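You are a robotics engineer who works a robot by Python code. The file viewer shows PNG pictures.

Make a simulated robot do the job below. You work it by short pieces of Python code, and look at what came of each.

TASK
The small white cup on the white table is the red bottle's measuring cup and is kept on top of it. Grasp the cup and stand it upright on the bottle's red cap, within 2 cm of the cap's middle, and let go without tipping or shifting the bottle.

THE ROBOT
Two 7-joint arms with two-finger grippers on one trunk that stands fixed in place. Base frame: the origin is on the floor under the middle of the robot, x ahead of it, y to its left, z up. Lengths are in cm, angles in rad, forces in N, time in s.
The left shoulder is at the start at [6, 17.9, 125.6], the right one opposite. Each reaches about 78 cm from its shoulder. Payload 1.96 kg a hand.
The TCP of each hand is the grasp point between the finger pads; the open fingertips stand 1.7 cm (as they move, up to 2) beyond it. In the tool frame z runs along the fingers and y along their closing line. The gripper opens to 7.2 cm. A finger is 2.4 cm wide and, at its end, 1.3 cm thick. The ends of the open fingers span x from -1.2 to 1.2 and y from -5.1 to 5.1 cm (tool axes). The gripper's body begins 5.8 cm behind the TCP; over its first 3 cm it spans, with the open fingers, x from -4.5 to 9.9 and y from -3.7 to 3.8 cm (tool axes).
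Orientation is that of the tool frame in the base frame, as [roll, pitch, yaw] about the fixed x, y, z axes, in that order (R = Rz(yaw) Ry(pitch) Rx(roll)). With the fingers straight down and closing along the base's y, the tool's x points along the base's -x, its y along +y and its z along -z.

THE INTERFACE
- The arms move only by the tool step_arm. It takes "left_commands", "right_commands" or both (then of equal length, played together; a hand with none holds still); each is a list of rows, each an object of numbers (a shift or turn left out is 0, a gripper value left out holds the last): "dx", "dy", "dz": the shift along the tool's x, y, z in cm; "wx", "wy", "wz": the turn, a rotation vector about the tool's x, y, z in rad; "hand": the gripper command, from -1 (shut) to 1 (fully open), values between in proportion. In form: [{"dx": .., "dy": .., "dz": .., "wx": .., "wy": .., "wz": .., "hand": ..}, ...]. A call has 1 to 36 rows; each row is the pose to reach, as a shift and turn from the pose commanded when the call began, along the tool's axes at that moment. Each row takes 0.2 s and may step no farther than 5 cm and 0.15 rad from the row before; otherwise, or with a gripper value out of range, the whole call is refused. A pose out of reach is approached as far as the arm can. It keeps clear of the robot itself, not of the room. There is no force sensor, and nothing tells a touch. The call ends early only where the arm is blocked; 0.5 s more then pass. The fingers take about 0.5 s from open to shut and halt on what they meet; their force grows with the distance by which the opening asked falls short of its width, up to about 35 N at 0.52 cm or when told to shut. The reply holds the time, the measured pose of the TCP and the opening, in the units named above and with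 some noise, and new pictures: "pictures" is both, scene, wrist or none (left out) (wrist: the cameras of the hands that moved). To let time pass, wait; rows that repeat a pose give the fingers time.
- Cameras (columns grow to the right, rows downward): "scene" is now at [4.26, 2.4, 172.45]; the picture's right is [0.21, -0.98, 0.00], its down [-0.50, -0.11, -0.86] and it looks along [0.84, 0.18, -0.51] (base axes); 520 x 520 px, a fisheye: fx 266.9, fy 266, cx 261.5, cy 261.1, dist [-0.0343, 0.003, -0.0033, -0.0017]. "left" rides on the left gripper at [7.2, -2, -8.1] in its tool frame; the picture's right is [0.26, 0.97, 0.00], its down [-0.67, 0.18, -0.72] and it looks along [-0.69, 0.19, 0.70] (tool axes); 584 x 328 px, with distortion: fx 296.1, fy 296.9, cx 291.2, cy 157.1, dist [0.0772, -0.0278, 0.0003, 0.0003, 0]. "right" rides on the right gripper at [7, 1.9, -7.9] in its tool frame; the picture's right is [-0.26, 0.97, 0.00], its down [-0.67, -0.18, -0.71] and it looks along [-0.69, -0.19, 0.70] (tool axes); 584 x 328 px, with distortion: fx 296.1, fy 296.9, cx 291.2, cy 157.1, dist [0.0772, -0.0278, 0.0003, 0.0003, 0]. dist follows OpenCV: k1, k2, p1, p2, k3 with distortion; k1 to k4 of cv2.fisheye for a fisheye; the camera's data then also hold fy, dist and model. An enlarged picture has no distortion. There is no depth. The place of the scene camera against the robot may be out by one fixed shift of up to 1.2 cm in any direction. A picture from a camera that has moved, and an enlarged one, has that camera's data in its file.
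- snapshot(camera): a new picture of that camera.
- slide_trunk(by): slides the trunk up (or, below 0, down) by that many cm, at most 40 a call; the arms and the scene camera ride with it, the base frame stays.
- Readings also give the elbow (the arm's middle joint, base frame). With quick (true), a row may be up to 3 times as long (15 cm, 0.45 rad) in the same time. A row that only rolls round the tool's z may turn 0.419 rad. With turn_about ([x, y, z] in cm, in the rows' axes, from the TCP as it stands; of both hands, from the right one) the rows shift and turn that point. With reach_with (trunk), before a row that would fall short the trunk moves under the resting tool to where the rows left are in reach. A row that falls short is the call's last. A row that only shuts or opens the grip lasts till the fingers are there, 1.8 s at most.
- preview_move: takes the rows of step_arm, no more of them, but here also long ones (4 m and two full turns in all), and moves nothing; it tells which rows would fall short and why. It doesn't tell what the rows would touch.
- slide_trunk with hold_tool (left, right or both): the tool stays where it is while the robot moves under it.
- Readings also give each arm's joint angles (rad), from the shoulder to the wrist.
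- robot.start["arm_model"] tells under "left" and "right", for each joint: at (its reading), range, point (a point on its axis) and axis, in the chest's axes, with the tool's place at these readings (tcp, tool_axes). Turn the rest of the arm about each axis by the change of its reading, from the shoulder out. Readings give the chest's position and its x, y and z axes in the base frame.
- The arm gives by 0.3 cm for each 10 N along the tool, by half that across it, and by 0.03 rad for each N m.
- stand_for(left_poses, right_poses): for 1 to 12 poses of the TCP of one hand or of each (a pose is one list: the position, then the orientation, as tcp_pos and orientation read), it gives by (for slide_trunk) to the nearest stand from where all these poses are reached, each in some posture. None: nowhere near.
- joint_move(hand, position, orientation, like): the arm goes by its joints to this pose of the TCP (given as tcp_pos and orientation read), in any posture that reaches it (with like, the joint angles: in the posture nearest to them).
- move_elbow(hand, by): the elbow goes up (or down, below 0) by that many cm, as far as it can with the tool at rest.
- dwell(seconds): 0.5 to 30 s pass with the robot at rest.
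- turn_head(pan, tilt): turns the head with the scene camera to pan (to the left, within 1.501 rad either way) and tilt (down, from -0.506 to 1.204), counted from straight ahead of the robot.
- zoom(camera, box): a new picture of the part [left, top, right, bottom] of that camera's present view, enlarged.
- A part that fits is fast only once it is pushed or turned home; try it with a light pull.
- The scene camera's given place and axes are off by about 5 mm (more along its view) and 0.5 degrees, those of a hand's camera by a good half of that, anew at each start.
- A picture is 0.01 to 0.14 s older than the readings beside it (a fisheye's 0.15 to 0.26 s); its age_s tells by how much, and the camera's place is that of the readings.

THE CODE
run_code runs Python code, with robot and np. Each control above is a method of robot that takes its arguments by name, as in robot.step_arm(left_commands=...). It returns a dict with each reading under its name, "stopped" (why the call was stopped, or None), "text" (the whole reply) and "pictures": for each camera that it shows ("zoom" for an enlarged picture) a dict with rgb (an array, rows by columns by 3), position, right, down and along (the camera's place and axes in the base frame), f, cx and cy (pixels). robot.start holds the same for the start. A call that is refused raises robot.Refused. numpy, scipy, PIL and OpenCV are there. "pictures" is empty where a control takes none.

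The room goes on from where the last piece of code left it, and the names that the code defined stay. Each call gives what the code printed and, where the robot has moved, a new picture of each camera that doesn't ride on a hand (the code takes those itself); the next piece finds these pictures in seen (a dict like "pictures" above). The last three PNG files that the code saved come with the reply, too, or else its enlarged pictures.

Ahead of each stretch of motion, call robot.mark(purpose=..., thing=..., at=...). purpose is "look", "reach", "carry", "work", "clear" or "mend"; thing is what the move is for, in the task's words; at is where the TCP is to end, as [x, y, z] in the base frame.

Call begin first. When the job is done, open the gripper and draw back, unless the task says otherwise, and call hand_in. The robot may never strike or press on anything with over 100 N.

Request:
begin()

```text
The code runs in /workdir/runs/start0.
time: 0.0
left_tcp_pos: [26.96, 41.1, 115.27]
left_orientation: [-3.139, -0.002, 3.14]
left_opening: 7.23
left_joint angles: [0.775, 0.073, -0.063, 2.22, 0.005, 0.848, -0.841]
left_elbow: [9.49, 21.87, 152.23]
right_tcp_pos: [33.53, 6.22, 117.04]
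right_orientation: [-3.141, 0.001, 3.141]
right_opening: 7.21
right_joint angles: [-0.562, 0.211, 0.171, 1.986, -0.044, 0.949, 0.756]
right_elbow: [13.35, -12.7, 151.29]
trunk travel left (down, up): [-80.1, 18.9]
chest position: [0.01, 0.17, 125.6]
chest axes: [[1.0, 0.0, -0.0009], [0.0, 1.0, -0.0011], [0.0009, 0.0011, 1.0]]
head pan, tilt: [0.215, 0.538]
at 0 s; pictures: scene
```

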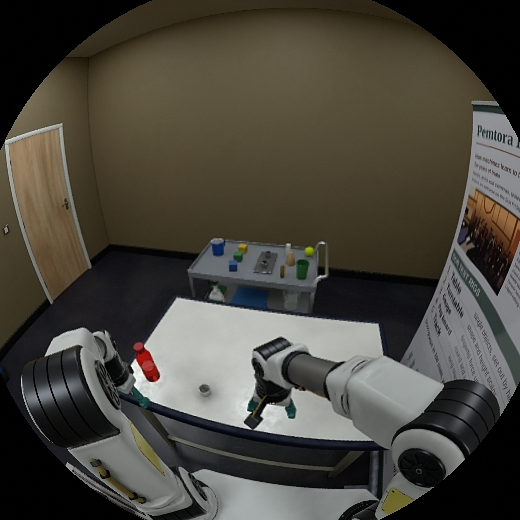

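```python
print(robot.start.keys())
for k,v in robot.start.items():
    if k not in('pictures','text'): print(k,v)
s=robot.start['pictures']['scene']
print({k:v for k,v in s.items() if k!='rgb'})
z1=robot.zoom(camera='scene',box=[110,320,230,440])
z2=robot.zoom(camera='scene',box=[180,365,230,415])
z3=robot.zoom(camera='scene',box=[120,335,175,390])
for z in(z1,z2,z3):
    print(z['pictures'].keys(),{k:v for k,v in z['pictures']['zoom'].items() if k!='rgb'},z['pictures']['zoom']['rgb'].shape)
```

```text
dict_keys(['stopped', 'text', 'time', 'left_tcp_pos', 'left_orientation', 'left_opening', 'left_joint angles', 'left_elbow', 'right_tcp_pos', 'right_orientation', 'right_opening', 'right_joint angles', 'right_elbow', 'trunk travel left (down, up)', 'chest position', 'chest axes', 'head pan, tilt', 'pictures', 'arm_model'])
stopped None
time 0.0
left_tcp_pos [26.96, 41.1, 115.27]
left_orientation [-3.139, -0.002, 3.14]
left_opening 7.23
left_joint angles [0.775, 0.073, -0.063, 2.22, 0.005, 0.848, -0.841]
left_elbow [9.49, 21.87, 152.23]
right_tcp_pos [33.53, 6.22, 117.04]
right_orientation [-3.141, 0.001, 3.141]
right_opening 7.21
right_joint angles [-0.562, 0.211, 0.171, 1.986, -0.044, 0.949, 0.756]
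right_elbow [13.35, -12.7, 151.29]
trunk travel left (down, up) [-80.1, 18.9]
chest position [0.01, 0.17, 125.6]
chest axes [[1.0, 0.0, -0.0009], [0.0, 1.0, -0.0011], [0.0009, 0.0011, 1.0]]
head pan, tilt [0.215, 0.538]
arm_model {'left': {'at': [0.77405, 0.0733, -0.06301, 2.22023, 0.00593, 0.84806, -0.8409], 'range': [[-2.25147, 2.25147], [-0.31416, 2.70526], [-2.56563, 2.56563], [0.03491, 2.56563], [-2.86234, 2.86234], [-2.00713, 0.95993], [-3.00197, 3.00197]], 'point': [[5.9, 17.72, -9.94], [5.89, 17.71, 0.06], [6.3, 18.12, 8.14], [9.58, 21.62, 26.74], [16.14, 28.92, 22.72], [26.8, 40.83, 8.67], [26.8, 40.84, 1.67]], 'axis': [[-0.0009, -0.0011, 1.0], [-0.6991, 0.715, 0.0002], [-0.0514, -0.05, -0.9974], [-0.7426, 0.6698, 0.0047], [-0.5007, -0.5598, 0.6602], [-0.7452, 0.6668, 0.0002], [-0.0008, -0.0013, 1.0]], 'slides': [False, False, False, False, False, False, False], 'tcp': [26.81, 40.86, -10.13], 'tool_axes': [[-1.0, 0.0001, -0.0008], [0.0001, 1.0, 0.0013], [0.0008, 0.0013, -1.0]]}, 'right': {'at': [-0.56165, 0.21049, 0.17122, 1.98601, -0.04433, 0.94859, 0.75503], 'range': [[-2.25147, 2.25147], [-0.31416, 2.70526], [-2.56563, 2.56563], [0.03491, 2.56563], [-2.86234, 2.86234], [-2.00713, 0.95993], [-3.00197, 3.00197]], 'point': [[5.9, -17.99, -9.98], [5.89, -18.0, 0.02], [7.31, -17.11, 7.95], [13.14, -12.75, 25.72], [20.64, -5.9, 22.7], [33.26, 5.96, 10.32], [33.27, 5.97, 3.32]], 'axis': [[0.0009, 0.0011, -1.0], [-0.5325, 0.8464, 0.0005], [0.176, 0.1102, 0.9782], [-0.6658, 0.7453, 0.0359], [0.5925, 0.5573, -0.5817], [-0.6853, 0.7283, -0.0003], [0.0012, 0.0008, -1.0]], 'slides': [False, False, False, False, False, False, False], 'tcp': [33.28, 5.97, -8.48], 'tool_axes': [[-1.0, 0.0, -0.0012], [0.0, 1.0, 0.0008], [0.0012, 0.0008, -1.0]]}}
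{'position': array([  4.26,   2.4 , 172.45]), 'right': array([ 2.123e-01, -9.772e-01,  9.000e-04]), 'down': array([-0.5015, -0.1097, -0.8582]), 'along': array([ 0.8387,  0.1817, -0.5133]), 'f': 266.9, 'cx': 261.5, 'cy': 261.1, 'fy': 266.0, 'dist': array([-0.0343,  0.003 , -0.0033, -0.0017]), 'model': 'fisheye', 'age_s': 0.237}
dict_keys(['zoom']) {'position': array([  4.26,   2.4 , 172.45]), 'right': array([ 2.123e-01, -9.772e-01,  9.000e-04]), 'down': array([-0.5015, -0.1097, -0.8582]), 'along': array([ 0.8387,  0.1817, -0.5133]), 'f': 694.7, 'cx': 587.6, 'cy': -157.6, 'age_s': 0.237} (520, 520, 3)
dict_keys(['zoom']) {'position': array([  4.26,   2.4 , 172.45]), 'right': array([ 2.123e-01, -9.772e-01,  9.000e-04]), 'down': array([-0.5015, -0.1097, -0.8582]), 'along': array([ 0.8387,  0.1817, -0.5133]), 'f': 1886.5, 'cx': 723.0, 'cy': -785.5, 'age_s': 0.237} (520, 520, 3)
dict_keys(['zoom']) {'position': array([  4.26,   2.4 , 172.45]), 'right': array([ 2.123e-01, -9.772e-01,  9.000e-04]), 'down': array([-0.5015, -0.1097, -0.8582]), 'along': array([ 0.8387,  0.1817, -0.5133]), 'f': 1652.9, 'cx': 1095.0, 'cy': -486.8, 'age_s': 0.237} (520, 520, 3)
at 0 s; pictures: 002_zoom.png, 003_zoom.png, 004_zoom.png
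```

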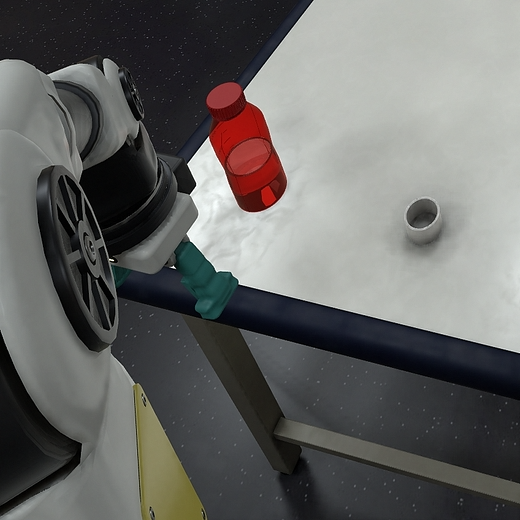

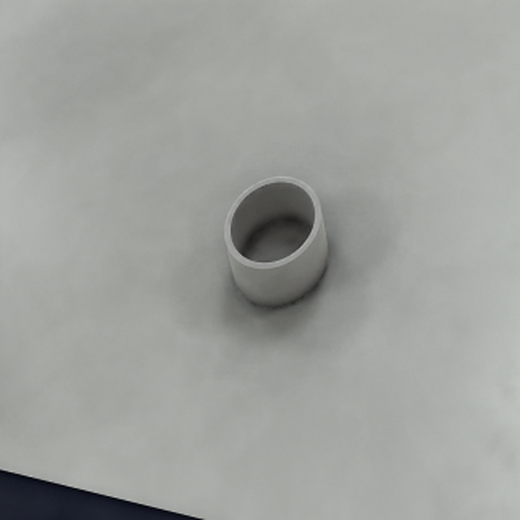

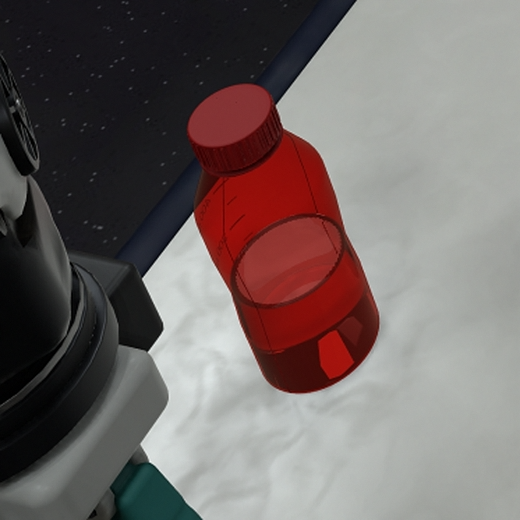

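```python
from PIL import Image
import cv2
L0=robot.snapshot(camera='left')['pictures']['left']
R0=robot.snapshot(camera='right')['pictures']['right']
for p in (L0,R0): print({k:v for k,v in p.items() if k!='rgb'})
Image.fromarray(L0['rgb']).resize((1168,656),Image.LANCZOS).save('L0.png')
Image.fromarray(R0['rgb']).resize((1168,656),Image.LANCZOS).save('R0.png')
Image.fromarray(s['rgb']).resize((1040,1040),Image.LANCZOS).save('S0.png')
```

```text
{'position': array([ 19.93,  39.09, 123.35]), 'right': array([-0.261 ,  0.9653, -0.0021]), 'down': array([0.6741, 0.1838, 0.7154]), 'along': array([ 0.691 ,  0.1852, -0.6988]), 'f': 296.1, 'cx': 291.2, 'cy': 157.1, 'fy': 296.9, 'dist': array([ 0.0772, -0.0278,  0.0003,  0.0003,  0.    ]), 'model': 'radial', 'age_s': 0.033}
{'position': array([ 26.41,   8.19, 124.91]), 'right': array([ 2.621e-01,  9.651e-01, -3.000e-04]), 'down': array([ 0.6748, -0.183 ,  0.715 ]), 'along': array([ 0.69  , -0.1876, -0.6992]), 'f': 296.1, 'cx': 291.2, 'cy': 157.1, 'fy': 296.9, 'dist': array([ 0.0772, -0.0278,  0.0003,  0.0003,  0.    ]), 'model': 'radial', 'age_s': 0.03}
at 0 s; pictures: L0.png, R0.png, S0.png
```

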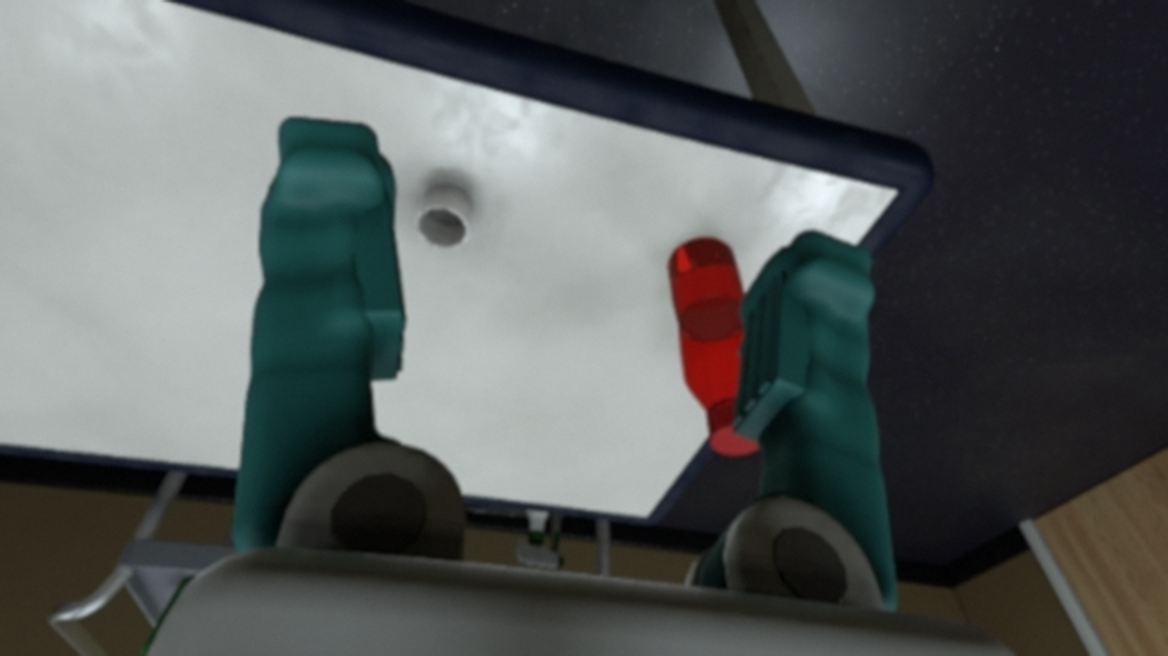

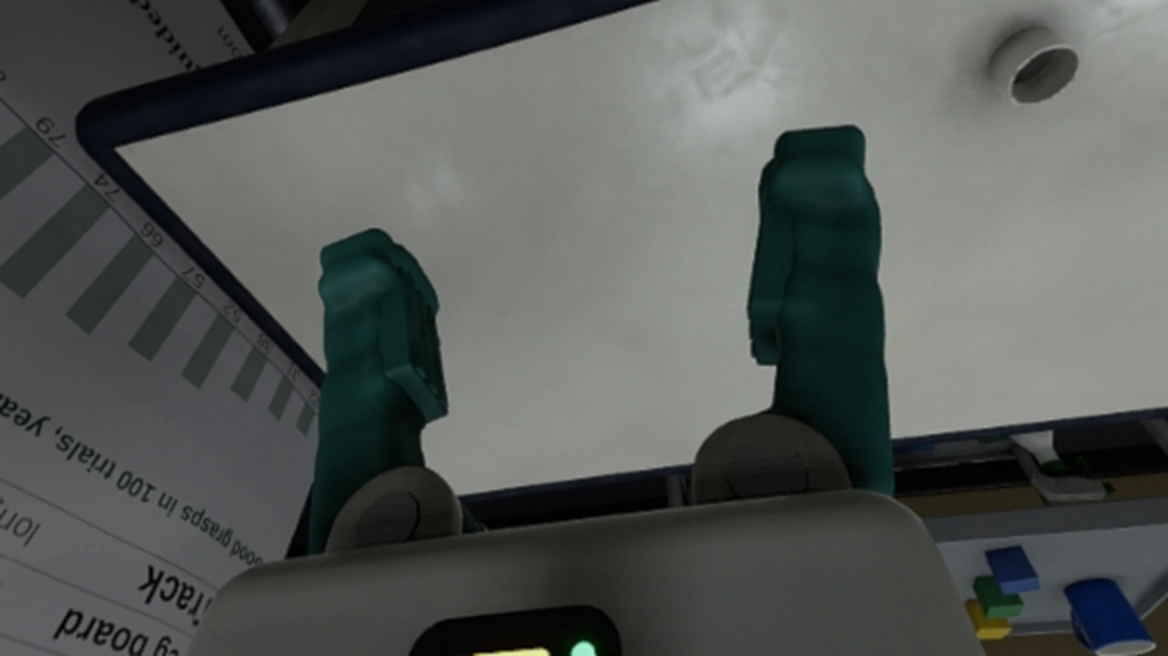

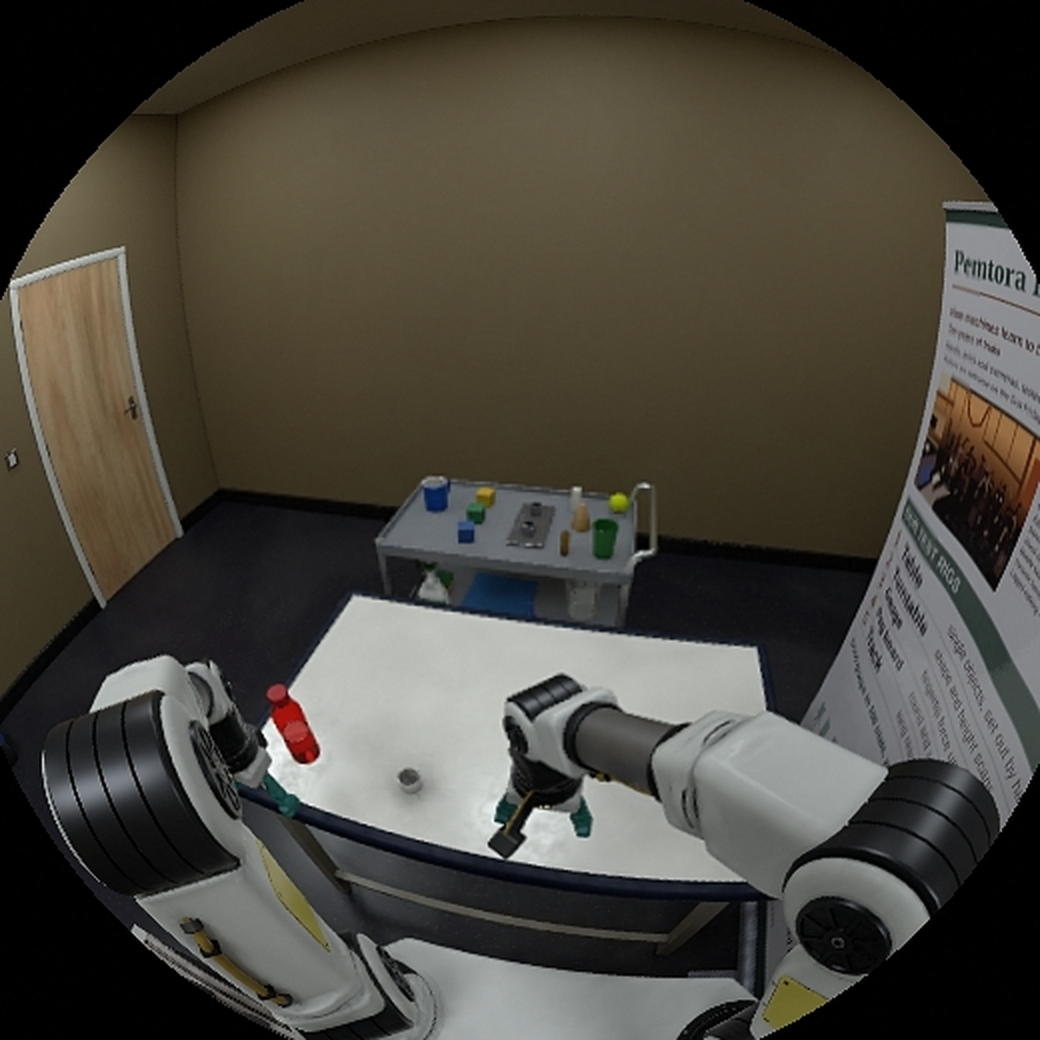

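```python
zl1=robot.zoom(camera='left',box=[192,76,252,136])['pictures']['zoom']
zl2=robot.zoom(camera='left',box=[300,110,430,240])['pictures']['zoom']
zr1=robot.zoom(camera='right',box=[485,2,545,62])['pictures']['zoom']
for p in (zl1,zl2,zr1): print({k:v for k,v in p.items() if k!='rgb'},p['rgb'].shape)
zs1=z2['pictures']['zoom'];zs2=z3['pictures']['zoom']
```

```text
{'position': array([ 19.93,  39.09, 123.35]), 'right': array([-0.261 ,  0.9653, -0.0021]), 'down': array([0.6741, 0.1838, 0.7154]), 'along': array([ 0.691 ,  0.1852, -0.6988]), 'f': 1629.0, 'cx': 669.7, 'cy': 442.2, 'age_s': 0.033} (327, 584, 3)
{'position': array([ 19.93,  39.09, 123.35]), 'right': array([-0.261 ,  0.9653, -0.0021]), 'down': array([0.6741, 0.1838, 0.7154]), 'along': array([ 0.691 ,  0.1852, -0.6988]), 'f': 750.9, 'cx': 107.6, 'cy': 118.8, 'age_s': 0.033} (327, 584, 3)
{'position': array([ 26.41,   8.19, 124.91]), 'right': array([ 2.621e-01,  9.651e-01, -3.000e-04]), 'down': array([ 0.6748, -0.183 ,  0.715 ]), 'along': array([ 0.69  , -0.1876, -0.6992]), 'f': 1670.4, 'cx': -920.2, 'cy': 840.4, 'age_s': 0.03} (327, 584, 3)
at 0 s; pictures: 007_zoom.png, 008_zoom.png, 009_zoom.png
```

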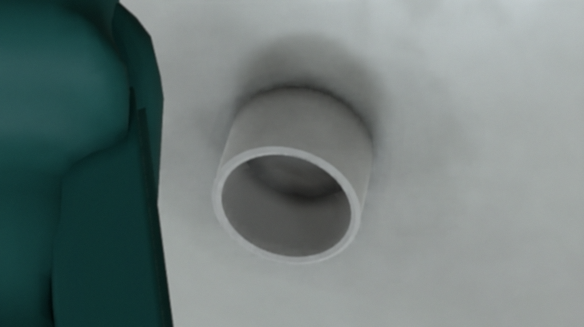

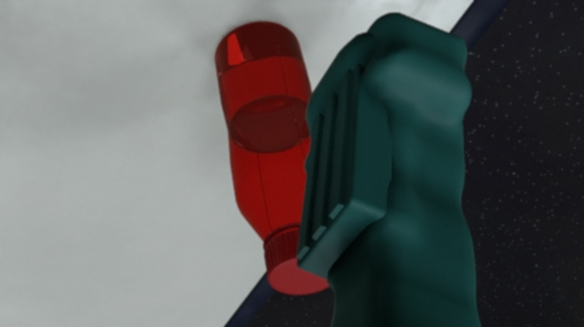

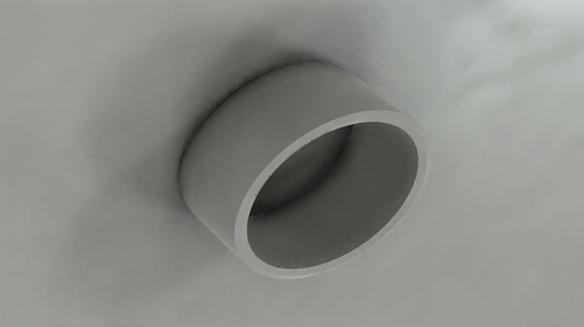

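```python
from scipy.optimize import least_squares
from scipy.spatial.transform import Rotation as Rot
def ray(p,u,v):
    d=p['along']+p['right']*(u-p['cx'])/p['f']+p['down']*(v-p['cy'])/p['f']
    return np.array(p['position']),d/np.linalg.norm(d)
def tri(rs):
    A=np.zeros((3,3));b=np.zeros(3)
    for o,d in rs:
        M=np.eye(3)-np.outer(d,d);A+=M;b+=M@o
    x=np.linalg.solve(A,b)
    return x,[np.round(np.linalg.norm(np.cross(x-o,d)),2) for o,d in rs]
def proj(p,X):
    X=np.atleast_2d(X)-p['position']
    z=X@p['along']
    return np.c_[p['cx']+p['f']*(X@p['right'])/z,p['cy']+p['f']*(X@p['down'])/z]
def onz(p,u,v,z):
    o,d=ray(p,u,v);return o+d*(z-o[2])/d[2]
rs=[ray(zs1,273,222.5),ray(zl1,286.5,205),ray(zr1,332,194)]
print('cup rim',tri(rs),tri(rs[1:]),tri(rs[:2]))
print('cap',tri([ray(zs2,231,115.5),ray(zl2,299,276)]))
zl3=robot.zoom(camera='left',box=[342,195,392,245])['pictures']['zoom']
print({k:v for k,v in zl3.items() if k!='rgb'})
```

```text
cup rim (array([53.72041111, 35.49106258, 81.48852251]), [np.float64(0.78), np.float64(0.26), np.float64(0.59)]) (array([54.51083674, 35.47121926, 80.98635109]), [np.float64(0.03), np.float64(0.03)]) (array([52.58778977, 35.48049358, 82.78973879]), [np.float64(0.35), np.float64(0.35)])
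cap (array([ 51.34847254,  58.56853456, 100.92455879]), [np.float64(0.24), np.float64(0.24)])
{'position': array([ 19.93,  39.09, 123.35]), 'right': array([-0.261 ,  0.9653, -0.0021]), 'down': array([0.6741, 0.1838, 0.7154]), 'along': array([ 0.691 ,  0.1852, -0.6988]), 'f': 1961.3, 'cx': -205.3, 'cy': -248.1, 'age_s': 0.033}
at 0 s; pictures: 010_zoom.png
```

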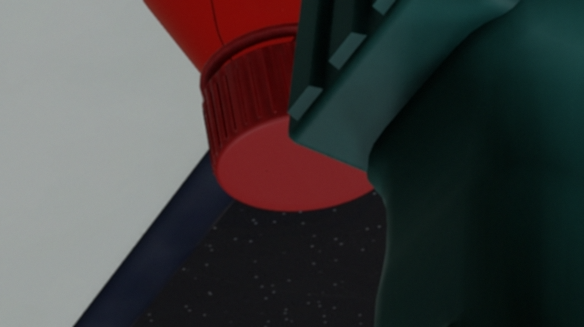

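```python
def circ(c,r,n=360):
    t=np.linspace(0,2*np.pi,n,endpoint=False)
    return np.c_[c[0]+r*np.cos(t),c[1]+r*np.sin(t),np.full(n,c[2])]
def resid(p,pts,c,r):
    # radial distance on the plane z
    return np.array([np.linalg.norm(onz(p,u,v,c[2])[:2]-np.array(c[:2]))-r for u,v in pts])
def draw(p,items,name,sc=2):
    im=cv2.resize(p['rgb'],None,fx=sc,fy=sc,interpolation=cv2.INTER_CUBIC).copy()
    for X,col in items:
        for u,v in proj(p,X):
            cv2.circle(im,(int(round((u+.5)*sc-.5)),int(round((v+.5)*sc-.5))),1,col,-1)
    Image.fromarray(im).save(name)
def big(p,name,sc=2,gain=1):
    im=cv2.resize(p['rgb'],None,fx=sc,fy=sc,interpolation=cv2.INTER_CUBIC)
    Image.fromarray(np.clip(im*float(gain),0,255).astype(np.uint8)).save(name)
big(zl1,'a.png');big(zr1,'b.png',gain=1.4);big(zs1,'c.png')
```

```text
at 0 s; pictures: a.png, b.png, c.png
```

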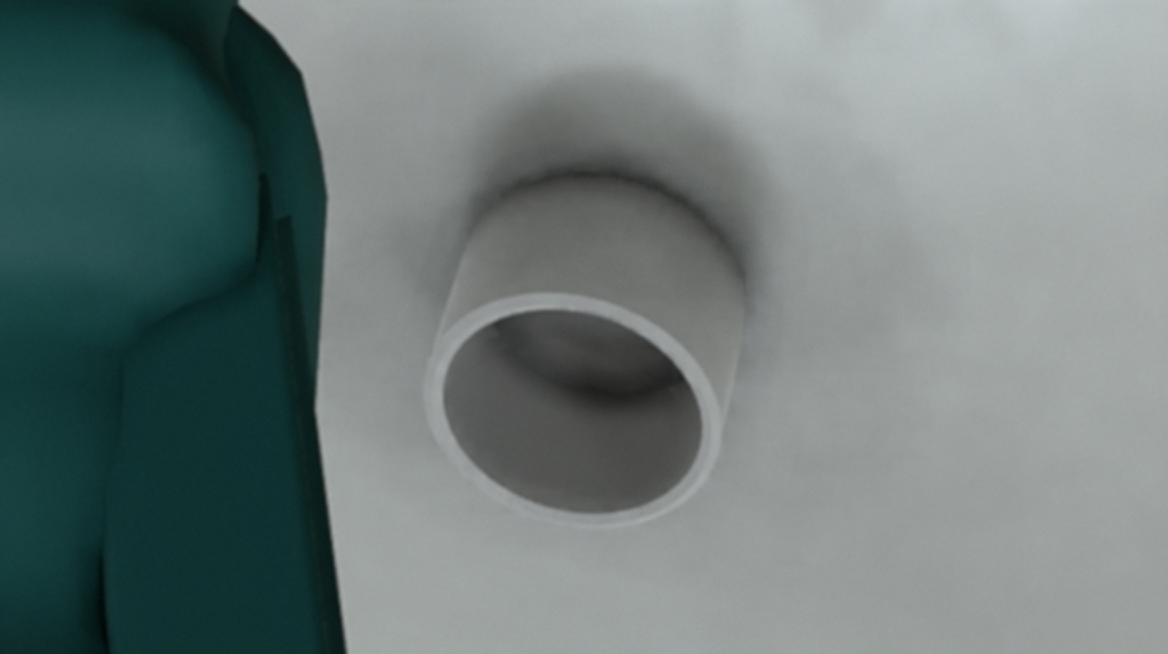

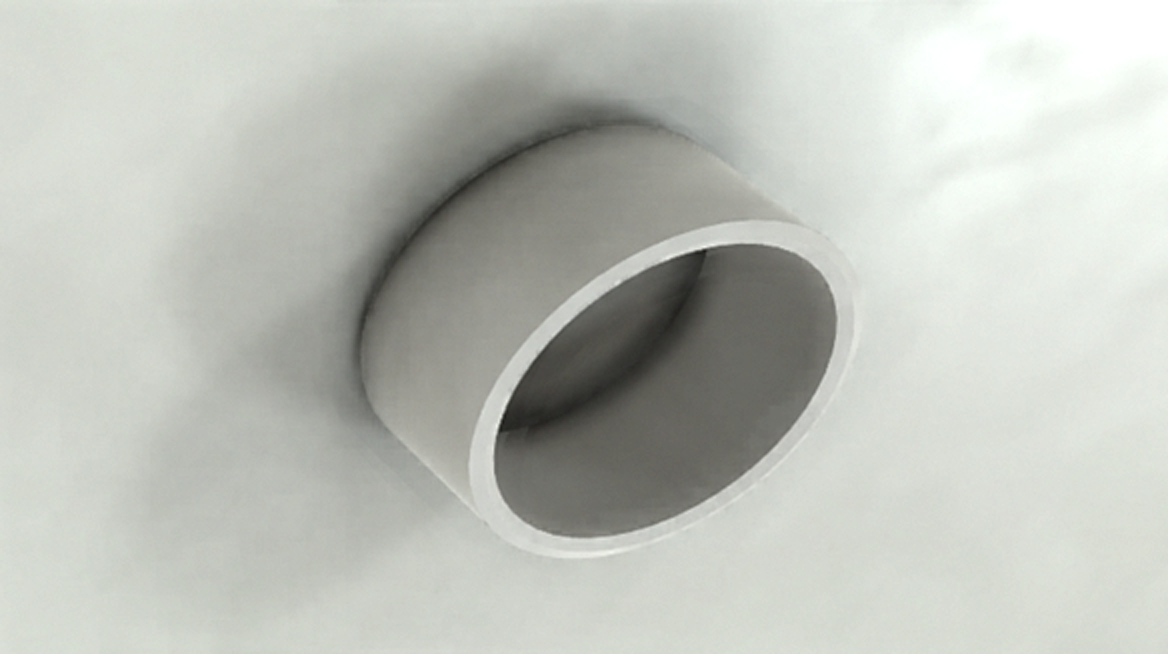

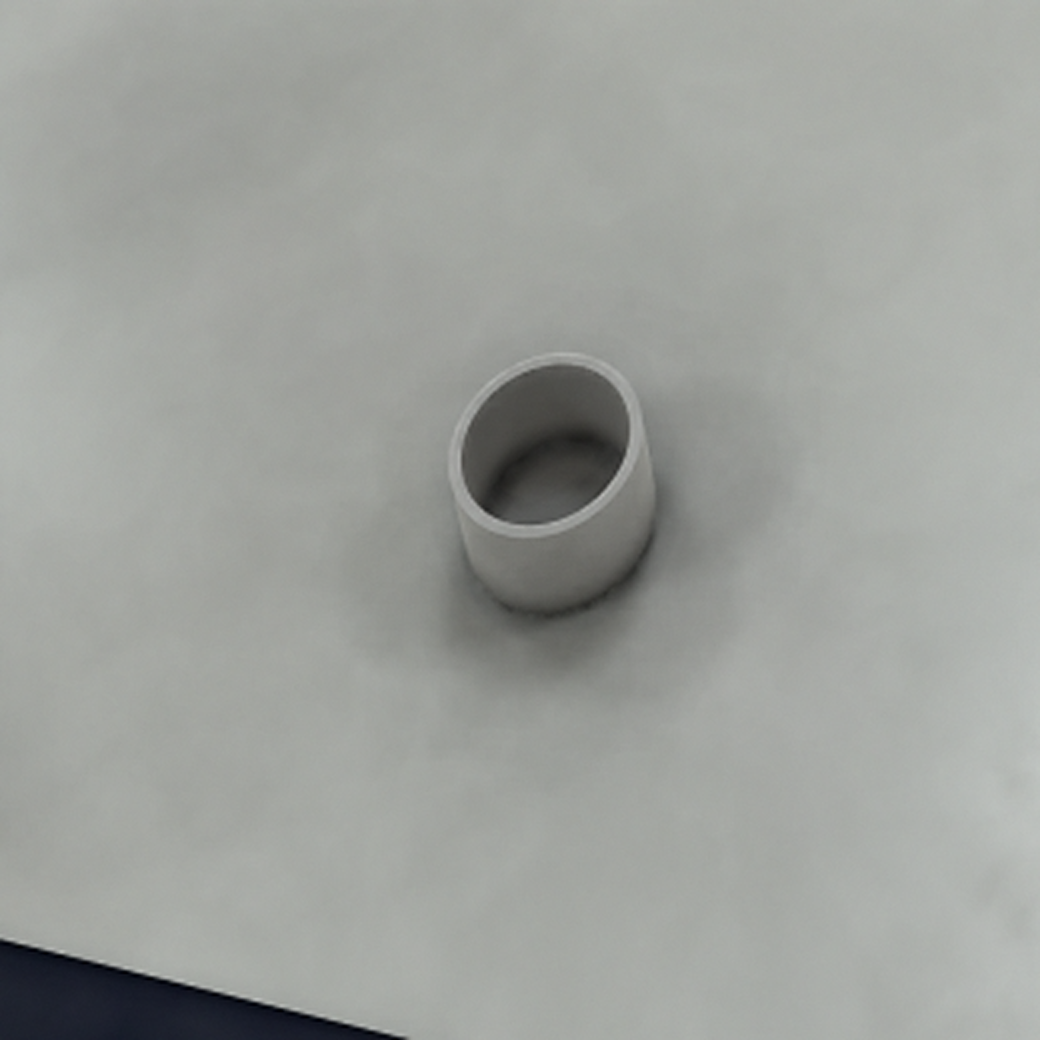

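```python
h=lambda pts:[((u+.5)/2-.5,(v+.5)/2-.5) for u,v in pts]
Lin=h([(443,395),(475,332),(550,308),(640,334),(702,425),(675,487),(595,513),(500,483)])
Lout=h([(424,393),(460,321),(550,292),(650,321),(721,425),(690,497),(595,528)])
Lbase=h([(585,174),(520,186),(480,218),(660,193),(715,234),(743,280)])
Rin=h([(495,460),(540,353),(620,283),(745,244),(810,263),(836,320),(790,430),(680,514),(585,537),(520,517)])
Rout=h([(469,470),(520,350),(620,263),(750,220),(830,245),(858,320),(585,556)])
Rbase=h([(362,355),(380,290),(450,200),(530,148),(620,124)])
def f(x):
    c=x[:3];ri,ro,rb,hh=x[3:]
    cb=[c[0],c[1],c[2]-hh]
    return np.r_[resid(zl1,Lin,c,ri),resid(zl1,Lout,c,ro),resid(zl1,Lbase,cb,rb),resid(zr1,Rin,c,ri),resid(zr1,Rout,c,ro),resid(zr1,Rbase,cb,rb)]
r=least_squares(f,[54.5,35.5,81,2.1,2.4,2.4,3.5]);print(r.x.round(2),np.abs(r.fun).max(),r.fun.std())
cupfit=r.x
c=r.x[:3];cb=c-[0,0,r.x[6]]
draw(zs1,[(circ(c,r.x[4],90),(0,255,0)),(circ(cb,r.x[5],90),(0,0,255))],'c.png')
print(proj(zs1,c))
# bottle on the table plane
zt=cb[2]
Bl=[(216,55),(225,35),(245,23),(262,21),(285,28),(299,46)]
Bs=[(268,383),(285,392),(300,393),(330,386),(360,364),(376,338),(380,320)]
for p,pts in((zl2,Bl),(zs2,Bs)):
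    rr=least_squares(lambda x:resid(p,pts,[x[0],x[1],zt],x[2]),[53,59,3.3]);print('base',rr.x.round(2),rr.fun.std())
Cl=[(213,172),(222,148),(250,127),(285,117),(222,194),(250,207),(290,211),(330,207),(360,197),(372,191)]
Cs=[(188,128),(196,108),(216,91),(245,83),(265,89),(273,104),(263,126),(240,143),(214,148),(195,142)]
for zc in(98,99,100,101):
    for p,pts in((zl3,Cl),(zs2,Cs)):
        rr=least_squares(lambda x:resid(p,pts,[x[0],x[1],zc],x[2]),[52,59,2]);print('cap',zc,rr.x.round(2),rr.fun.std().round(3))
```

```text
[54.6  35.49 80.97  2.05  2.34  2.43  3.13] 0.11260061826887302 0.057168114291721715
[[292.39454701 198.19256108]]
base [54.61 60.64  3.26] 0.0628457216351103
base [53.29 61.1   3.38] 0.02056399930982922
cap 98 [55.23 61.01  2.15] 0.03
cap 98 [53.38 61.21  2.15] 0.053
cap 99 [53.84 60.15  2.06] 0.029
cap 99 [52.72 60.42  2.12] 0.052
cap 100 [52.45 59.28  1.98] 0.028
cap 100 [52.06 59.63  2.09] 0.052
cap 101 [51.05 58.42  1.89] 0.026
cap 101 [51.4  58.84  2.06] 0.051
at 0 s; pictures: c.png
```

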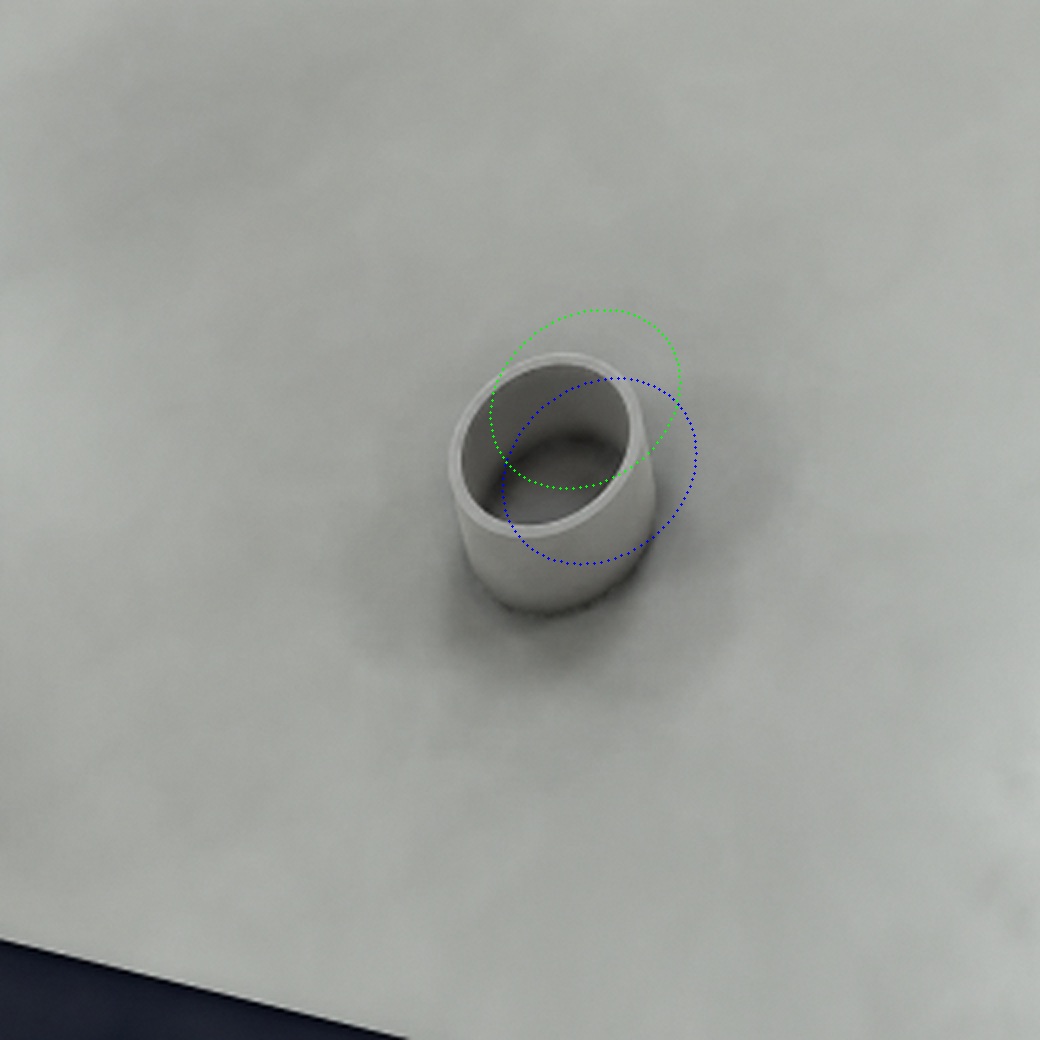

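```python
from scipy.spatial.transform import Slerp
def ori(tilt,yaw):
    t=np.radians(tilt)
    M=np.array([[-np.cos(t),0,-np.sin(t)],[0,1,0],[np.sin(t),0,-np.cos(t)]]).T
    return Rot.from_euler('z',yaw,degrees=True)*Rot.from_matrix(M)
rd=[robot.snapshot(camera='left') for _ in range(6)]
print(rd[0].keys())
def row(p0,R0,p,R,hand=None):
    d=R0.inv().apply(np.array(p)-p0);w=(R0.inv()*R).as_rotvec()
    r=dict(dx=d[0],dy=d[1],dz=d[2],wx=w[0],wy=w[1],wz=w[2])
    r={k:float(v) for k,v in r.items()}
    if hand is not None:r['hand']=float(hand)
    return r
P=np.array(robot.start['left_tcp_pos']);Rc=Rot.from_euler('xyz',robot.start['left_orientation'])
if 'left_tcp_pos' in rd[0]:
    print([x['left_tcp_pos'] for x in rd],[x['left_orientation'] for x in rd])
for tilt in(25,30):
    rows=[row(P,Rc,[48,33.1,86.6],ori(tilt,20)),row(P,Rc,[54.6,35.5,80.6],ori(tilt,20)),row(P,Rc,[53,40,100],ori(tilt,25)),row(P,Rc,[54.6,60.6,104.5],ori(tilt,41)),row(P,Rc,[54.6,60.6,101],ori(tilt,41)),row(P,Rc,[48,55,112],ori(tilt,41))]
    print(robot.preview_move(left_commands=rows)['text'])
```

```text
dict_keys(['stopped', 'text', 'taken', 'pictures'])
every row is in reach
every row is in reach
at 0 s; pictures: scene
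```

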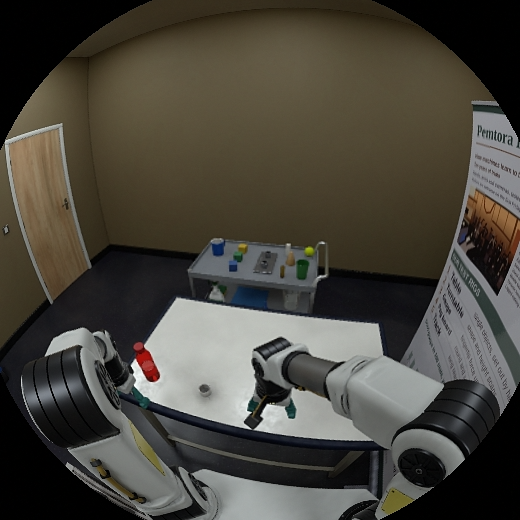

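```python
from scipy.interpolate import PchipInterpolator
def plan(wps,step=3.6,rstep=0.11,nmin=2):
    ps=np.array([P]+[np.array(w[0],float) for w in wps]);Rs=Rot.concatenate([Rc]+[w[1] for w in wps])
    seg=[max(np.linalg.norm(ps[i+1]-ps[i])/step,(Rs[i].inv()*Rs[i+1]).magnitude()/rstep,1e-3) for i in range(len(wps))]
    s=np.r_[0,np.cumsum(seg)]
    fp=PchipInterpolator(s,ps) ;fr=Slerp(s,Rs)
    n=max(nmin,int(np.ceil(s[-1]*1.25)))
    t=np.linspace(0,1,400);v=np.minimum(1,np.minimum(t/0.2+.15,(1-t)/0.25+.1));cs=np.r_[0,np.cumsum(v[1:]+v[:-1])];cs/=cs[-1]
    ss=np.clip(np.interp(np.arange(1,n+1)/n,t,cs)*s[-1],0,s[-1])
    return [(fp(x),fr(x)) for x in ss]
def go(poses,hands=None,pictures='wrist'):
    global P,Rc,last
    rows=[row(P,Rc,p,R,None if hands is None else hands[i]) for i,(p,R) in enumerate(poses)]
    last=robot.step_arm(left_commands=rows,pictures=pictures)
    P,Rc=np.array(poses[-1][0]),poses[-1][1]
    print(last['text']);print('cmd',P.round(2),Rc.as_euler('xyz').round(3),'stopped',last['stopped'])
    return last
TILT=28
pre=np.array([48.3,33.2,86.6])
robot.mark(purpose='reach',thing='small white cup',at=[54.6,35.5,80.6])
ps=plan([(pre,ori(TILT,20))]);print(len(ps))
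r1=go(ps)
L1=r1['pictures']['left'];big(L1,'a.png')
```

```text
13
time: 3.6
left_tcp_pos: [48.27, 33.31, 86.75]
left_orientation: [3.141, 0.492, -2.792]
left_opening: 7.23
left_joint angles: [0.529, 1.171, 0.187, 1.778, 0.346, -0.312, -0.504]
left_elbow: [28.93, 30.42, 132.92]
right_tcp_pos: [33.58, 6.22, 117.06]
right_orientation: [-3.141, -0.001, 3.141]
right_opening: 7.21
right_joint angles: [-0.562, 0.209, 0.171, 1.986, -0.045, 0.951, 0.756]
right_elbow: [13.07, -12.74, 151.26]
left joints allow a turn about the tool's z of: [2.793, -5.061]
trunk travel left (down, up): [-80.1, 18.9]
chest position: [0.29, 0.08, 125.72]
chest axes: [[1.0, 0.0, -0.0017], [0.0, 1.0, -0.0011], [0.0017, 0.0011, 1.0]]
head pan, tilt: [0.215, 0.538]
cmd [48.3 33.2 86.6] [ 3.142  0.489 -2.793] stopped None
at 4 s; pictures: scene, a.png
```

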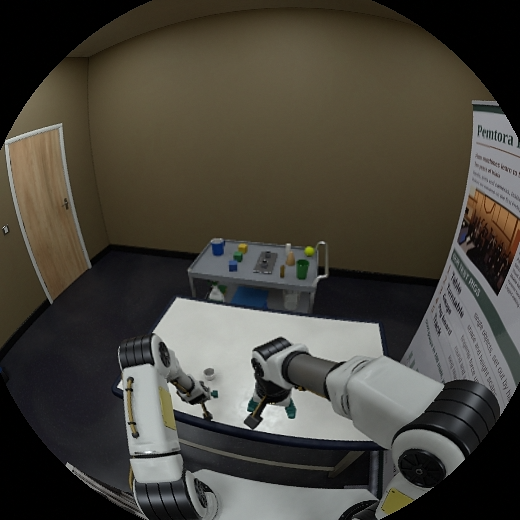

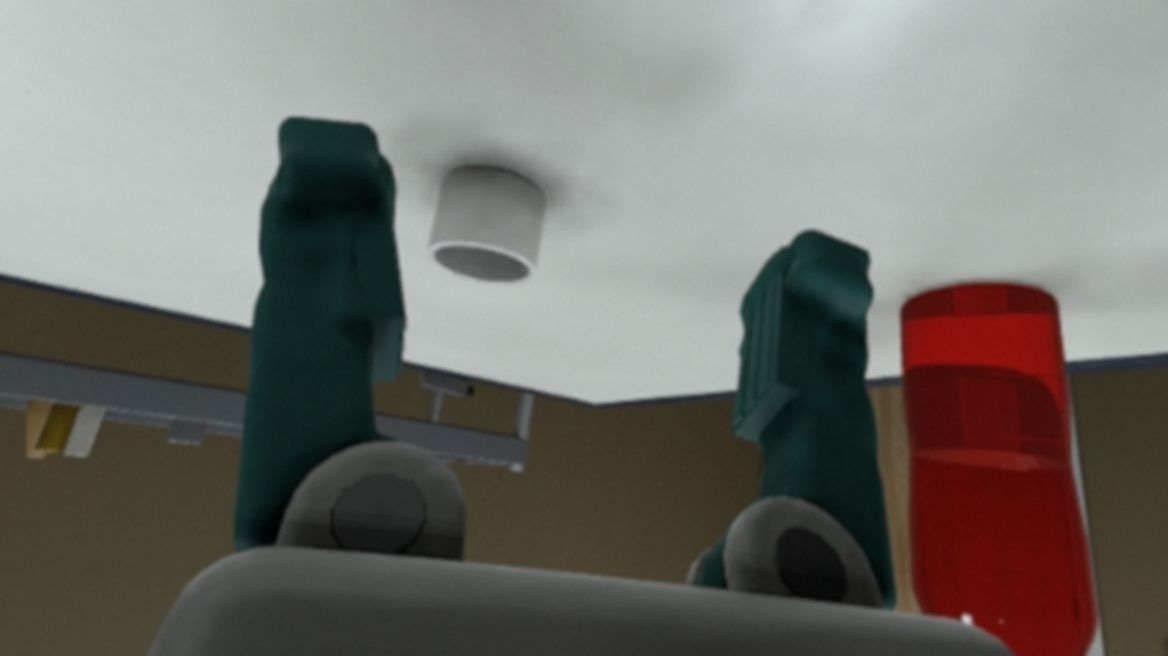

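```python
print({k:v for k,v in L1.items() if k!='rgb'})
zs3=robot.zoom(camera='scene',box=[175,350,235,410])['pictures']['zoom']
zl4=robot.zoom(camera='left',box=[205,72,285,152])['pictures']['zoom']
zr2=robot.snapshot(camera='right')['pictures']['right']
for p in (zs3,zl4,zr2): print({k:v for k,v in p.items() if k!='rgb'},p['rgb'].shape)
big(zs3,'a.png');big(zl4,'b.png');big(zr2,'c.png',gain=1.3)
print(proj(L1,cupfit[:3])*2)
```

```text
{'position': array([39.5 , 28.  , 90.43]), 'right': array([-0.5499,  0.8263, -0.1221]), 'down': array([0.1781, 0.2587, 0.9494]), 'along': array([ 0.816 ,  0.5004, -0.2894]), 'f': 296.1, 'cx': 291.2, 'cy': 157.1, 'fy': 296.9, 'dist': array([ 0.0772, -0.0278,  0.0003,  0.0003,  0.    ]), 'model': 'radial', 'age_s': 0.038}
{'position': array([  4.4 ,   2.39, 172.44]), 'right': array([ 2.122e-01, -9.772e-01,  7.000e-04]), 'down': array([-0.5022, -0.1097, -0.8578]), 'along': array([ 0.8383,  0.1817, -0.514 ]), 'f': 1642.4, 'cx': 662.3, 'cy': -575.0, 'age_s': 0.208} (520, 520, 3)
{'position': array([39.5 , 28.  , 90.43]), 'right': array([-0.5499,  0.8263, -0.1221]), 'down': array([0.1781, 0.2587, 0.9494]), 'along': array([ 0.816 ,  0.5004, -0.2894]), 'f': 1221.7, 'cx': 481.4, 'cy': 348.1, 'age_s': 0.038} (327, 584, 3)
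{'position': array([ 26.39,   8.32, 124.89]), 'right': array([ 0.2624,  0.9649, -0.0041]), 'down': array([ 0.6753, -0.1806,  0.7151]), 'along': array([ 0.6892, -0.1905, -0.699 ]), 'f': 296.1, 'cx': 291.2, 'cy': 157.1, 'fy': 296.9, 'dist': array([ 0.0772, -0.0278,  0.0003,  0.0003,  0.    ]), 'model': 'radial', 'age_s': 0.035} (328, 584, 3)
[[552.09777111 177.05294467]]
at 4 s; pictures: a.png, b.png, c.png
```

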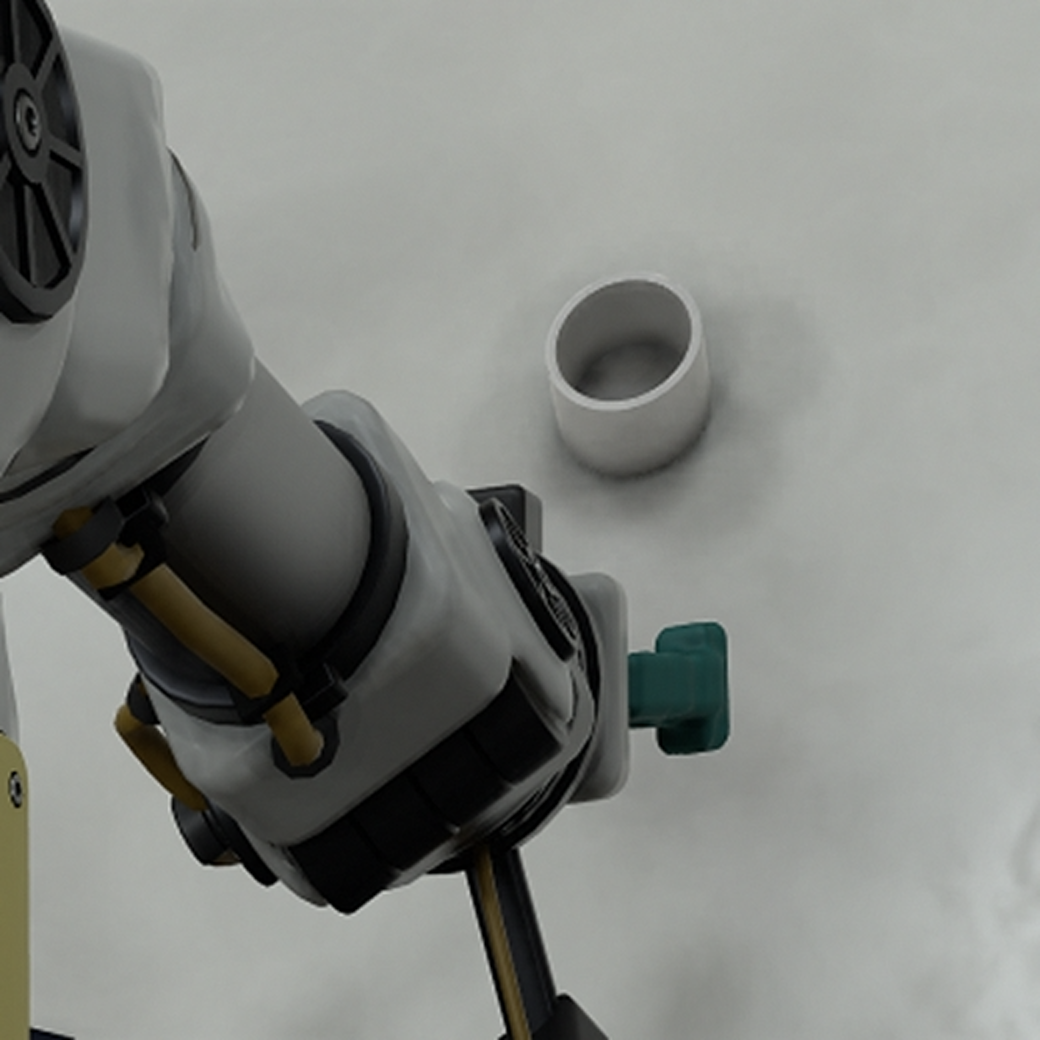

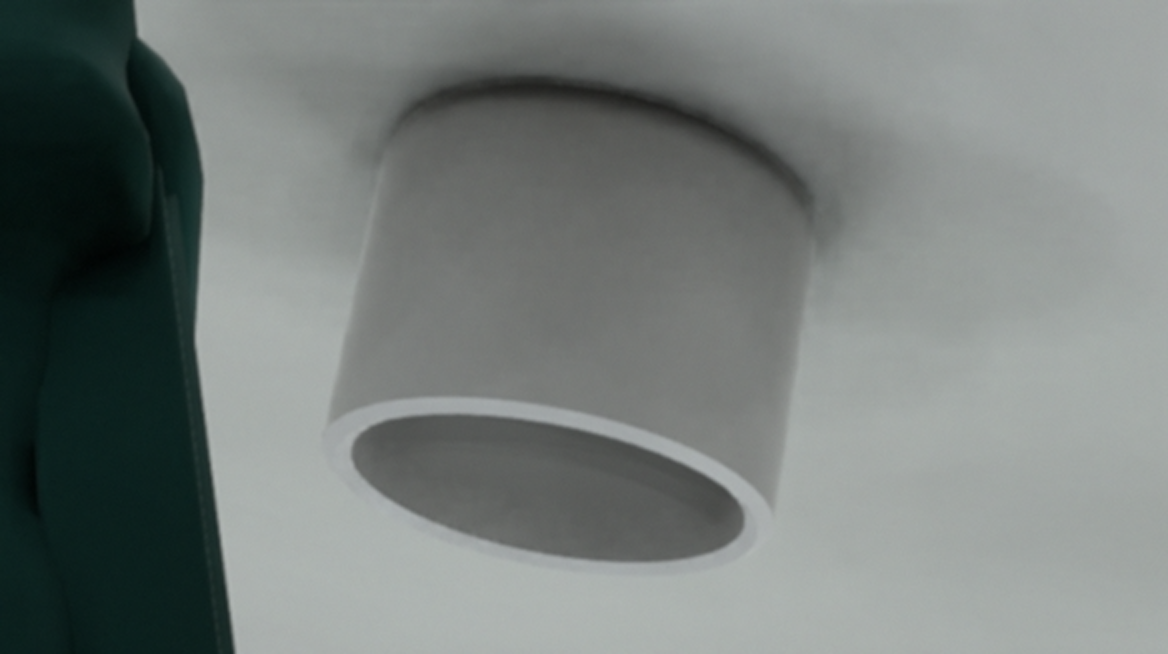

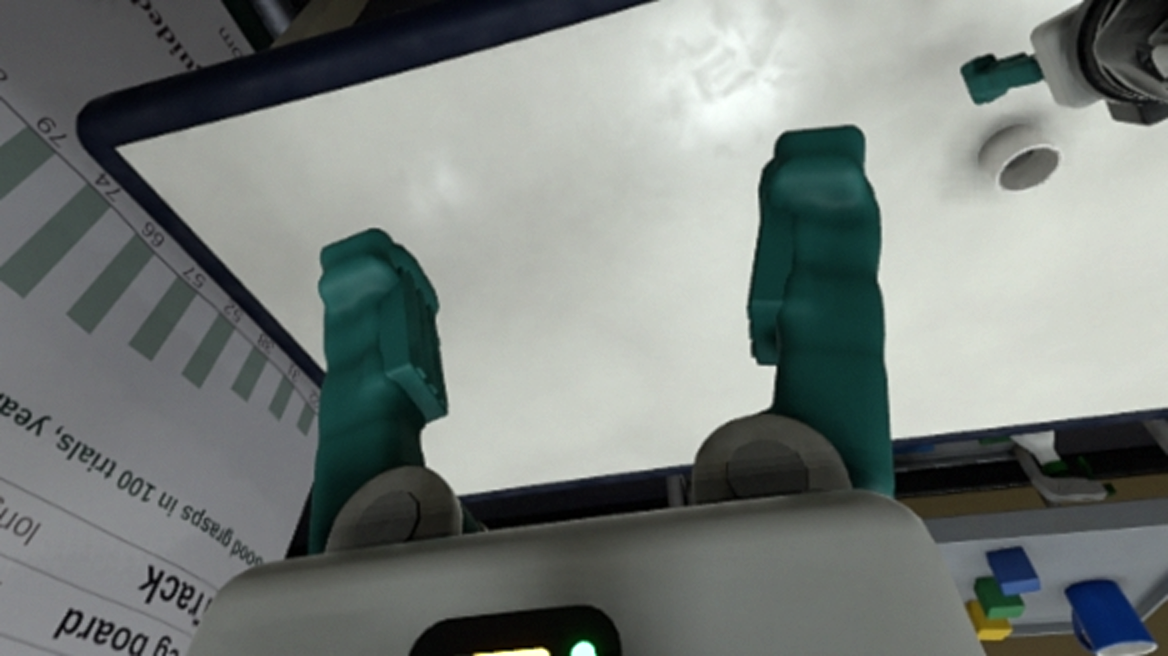

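```python
zr3=robot.zoom(camera='right',box=[480,48,540,108])['pictures']['zoom']
zl5=robot.zoom(camera='left',box=[430,130,560,260])['pictures']['zoom']
big(zr3,'a.png',gain=1.4);big(zl5,'b.png')
Lin2=h([(352,455),(380,423),(460,414),(560,425),(660,456),(725,492),(745,525),(715,553),(630,562),(520,548),(420,516),(370,485)])
Lout2=h([(323,443),(360,410),(450,397),(560,407),(670,440),(745,483),(773,527),(740,562),(640,575)])
Lbase2=h([(400,125),(440,102),(530,93),(620,101),(700,124),(770,167),(806,208)])
for zc in (80.5,81,81.5,82):
    def f(x):
        c=[x[0],x[1],zc];ri,ro,hh=x[2:]
        return np.r_[resid(zl4,Lin2,c,ri),resid(zl4,Lout2,c,ro),resid(zl4,Lbase2,[x[0],x[1],zc-hh],ro)]
    r=least_squares(f,[62,36,2.1,2.4,3.2]);print(zc,r.x.round(2),r.fun.std().round(3))
print('scene shift on plane',onz(zs3,312,171.5,81),onz(zs1,273,222.5,81))
```

```text
80.5 [65.04 37.68  2.24  2.64  3.74] 0.038
81 [63.75 37.19  2.13  2.51  3.55] 0.036
81.5 [62.47 36.71  2.02  2.38  3.36] 0.034
82 [61.18 36.22  1.9   2.24  3.17] 0.032
scene shift on plane [61.52575976 36.80632536 81.        ] [53.18932252 35.90882999 81.        ]
at 4 s; pictures: a.png, b.png
```

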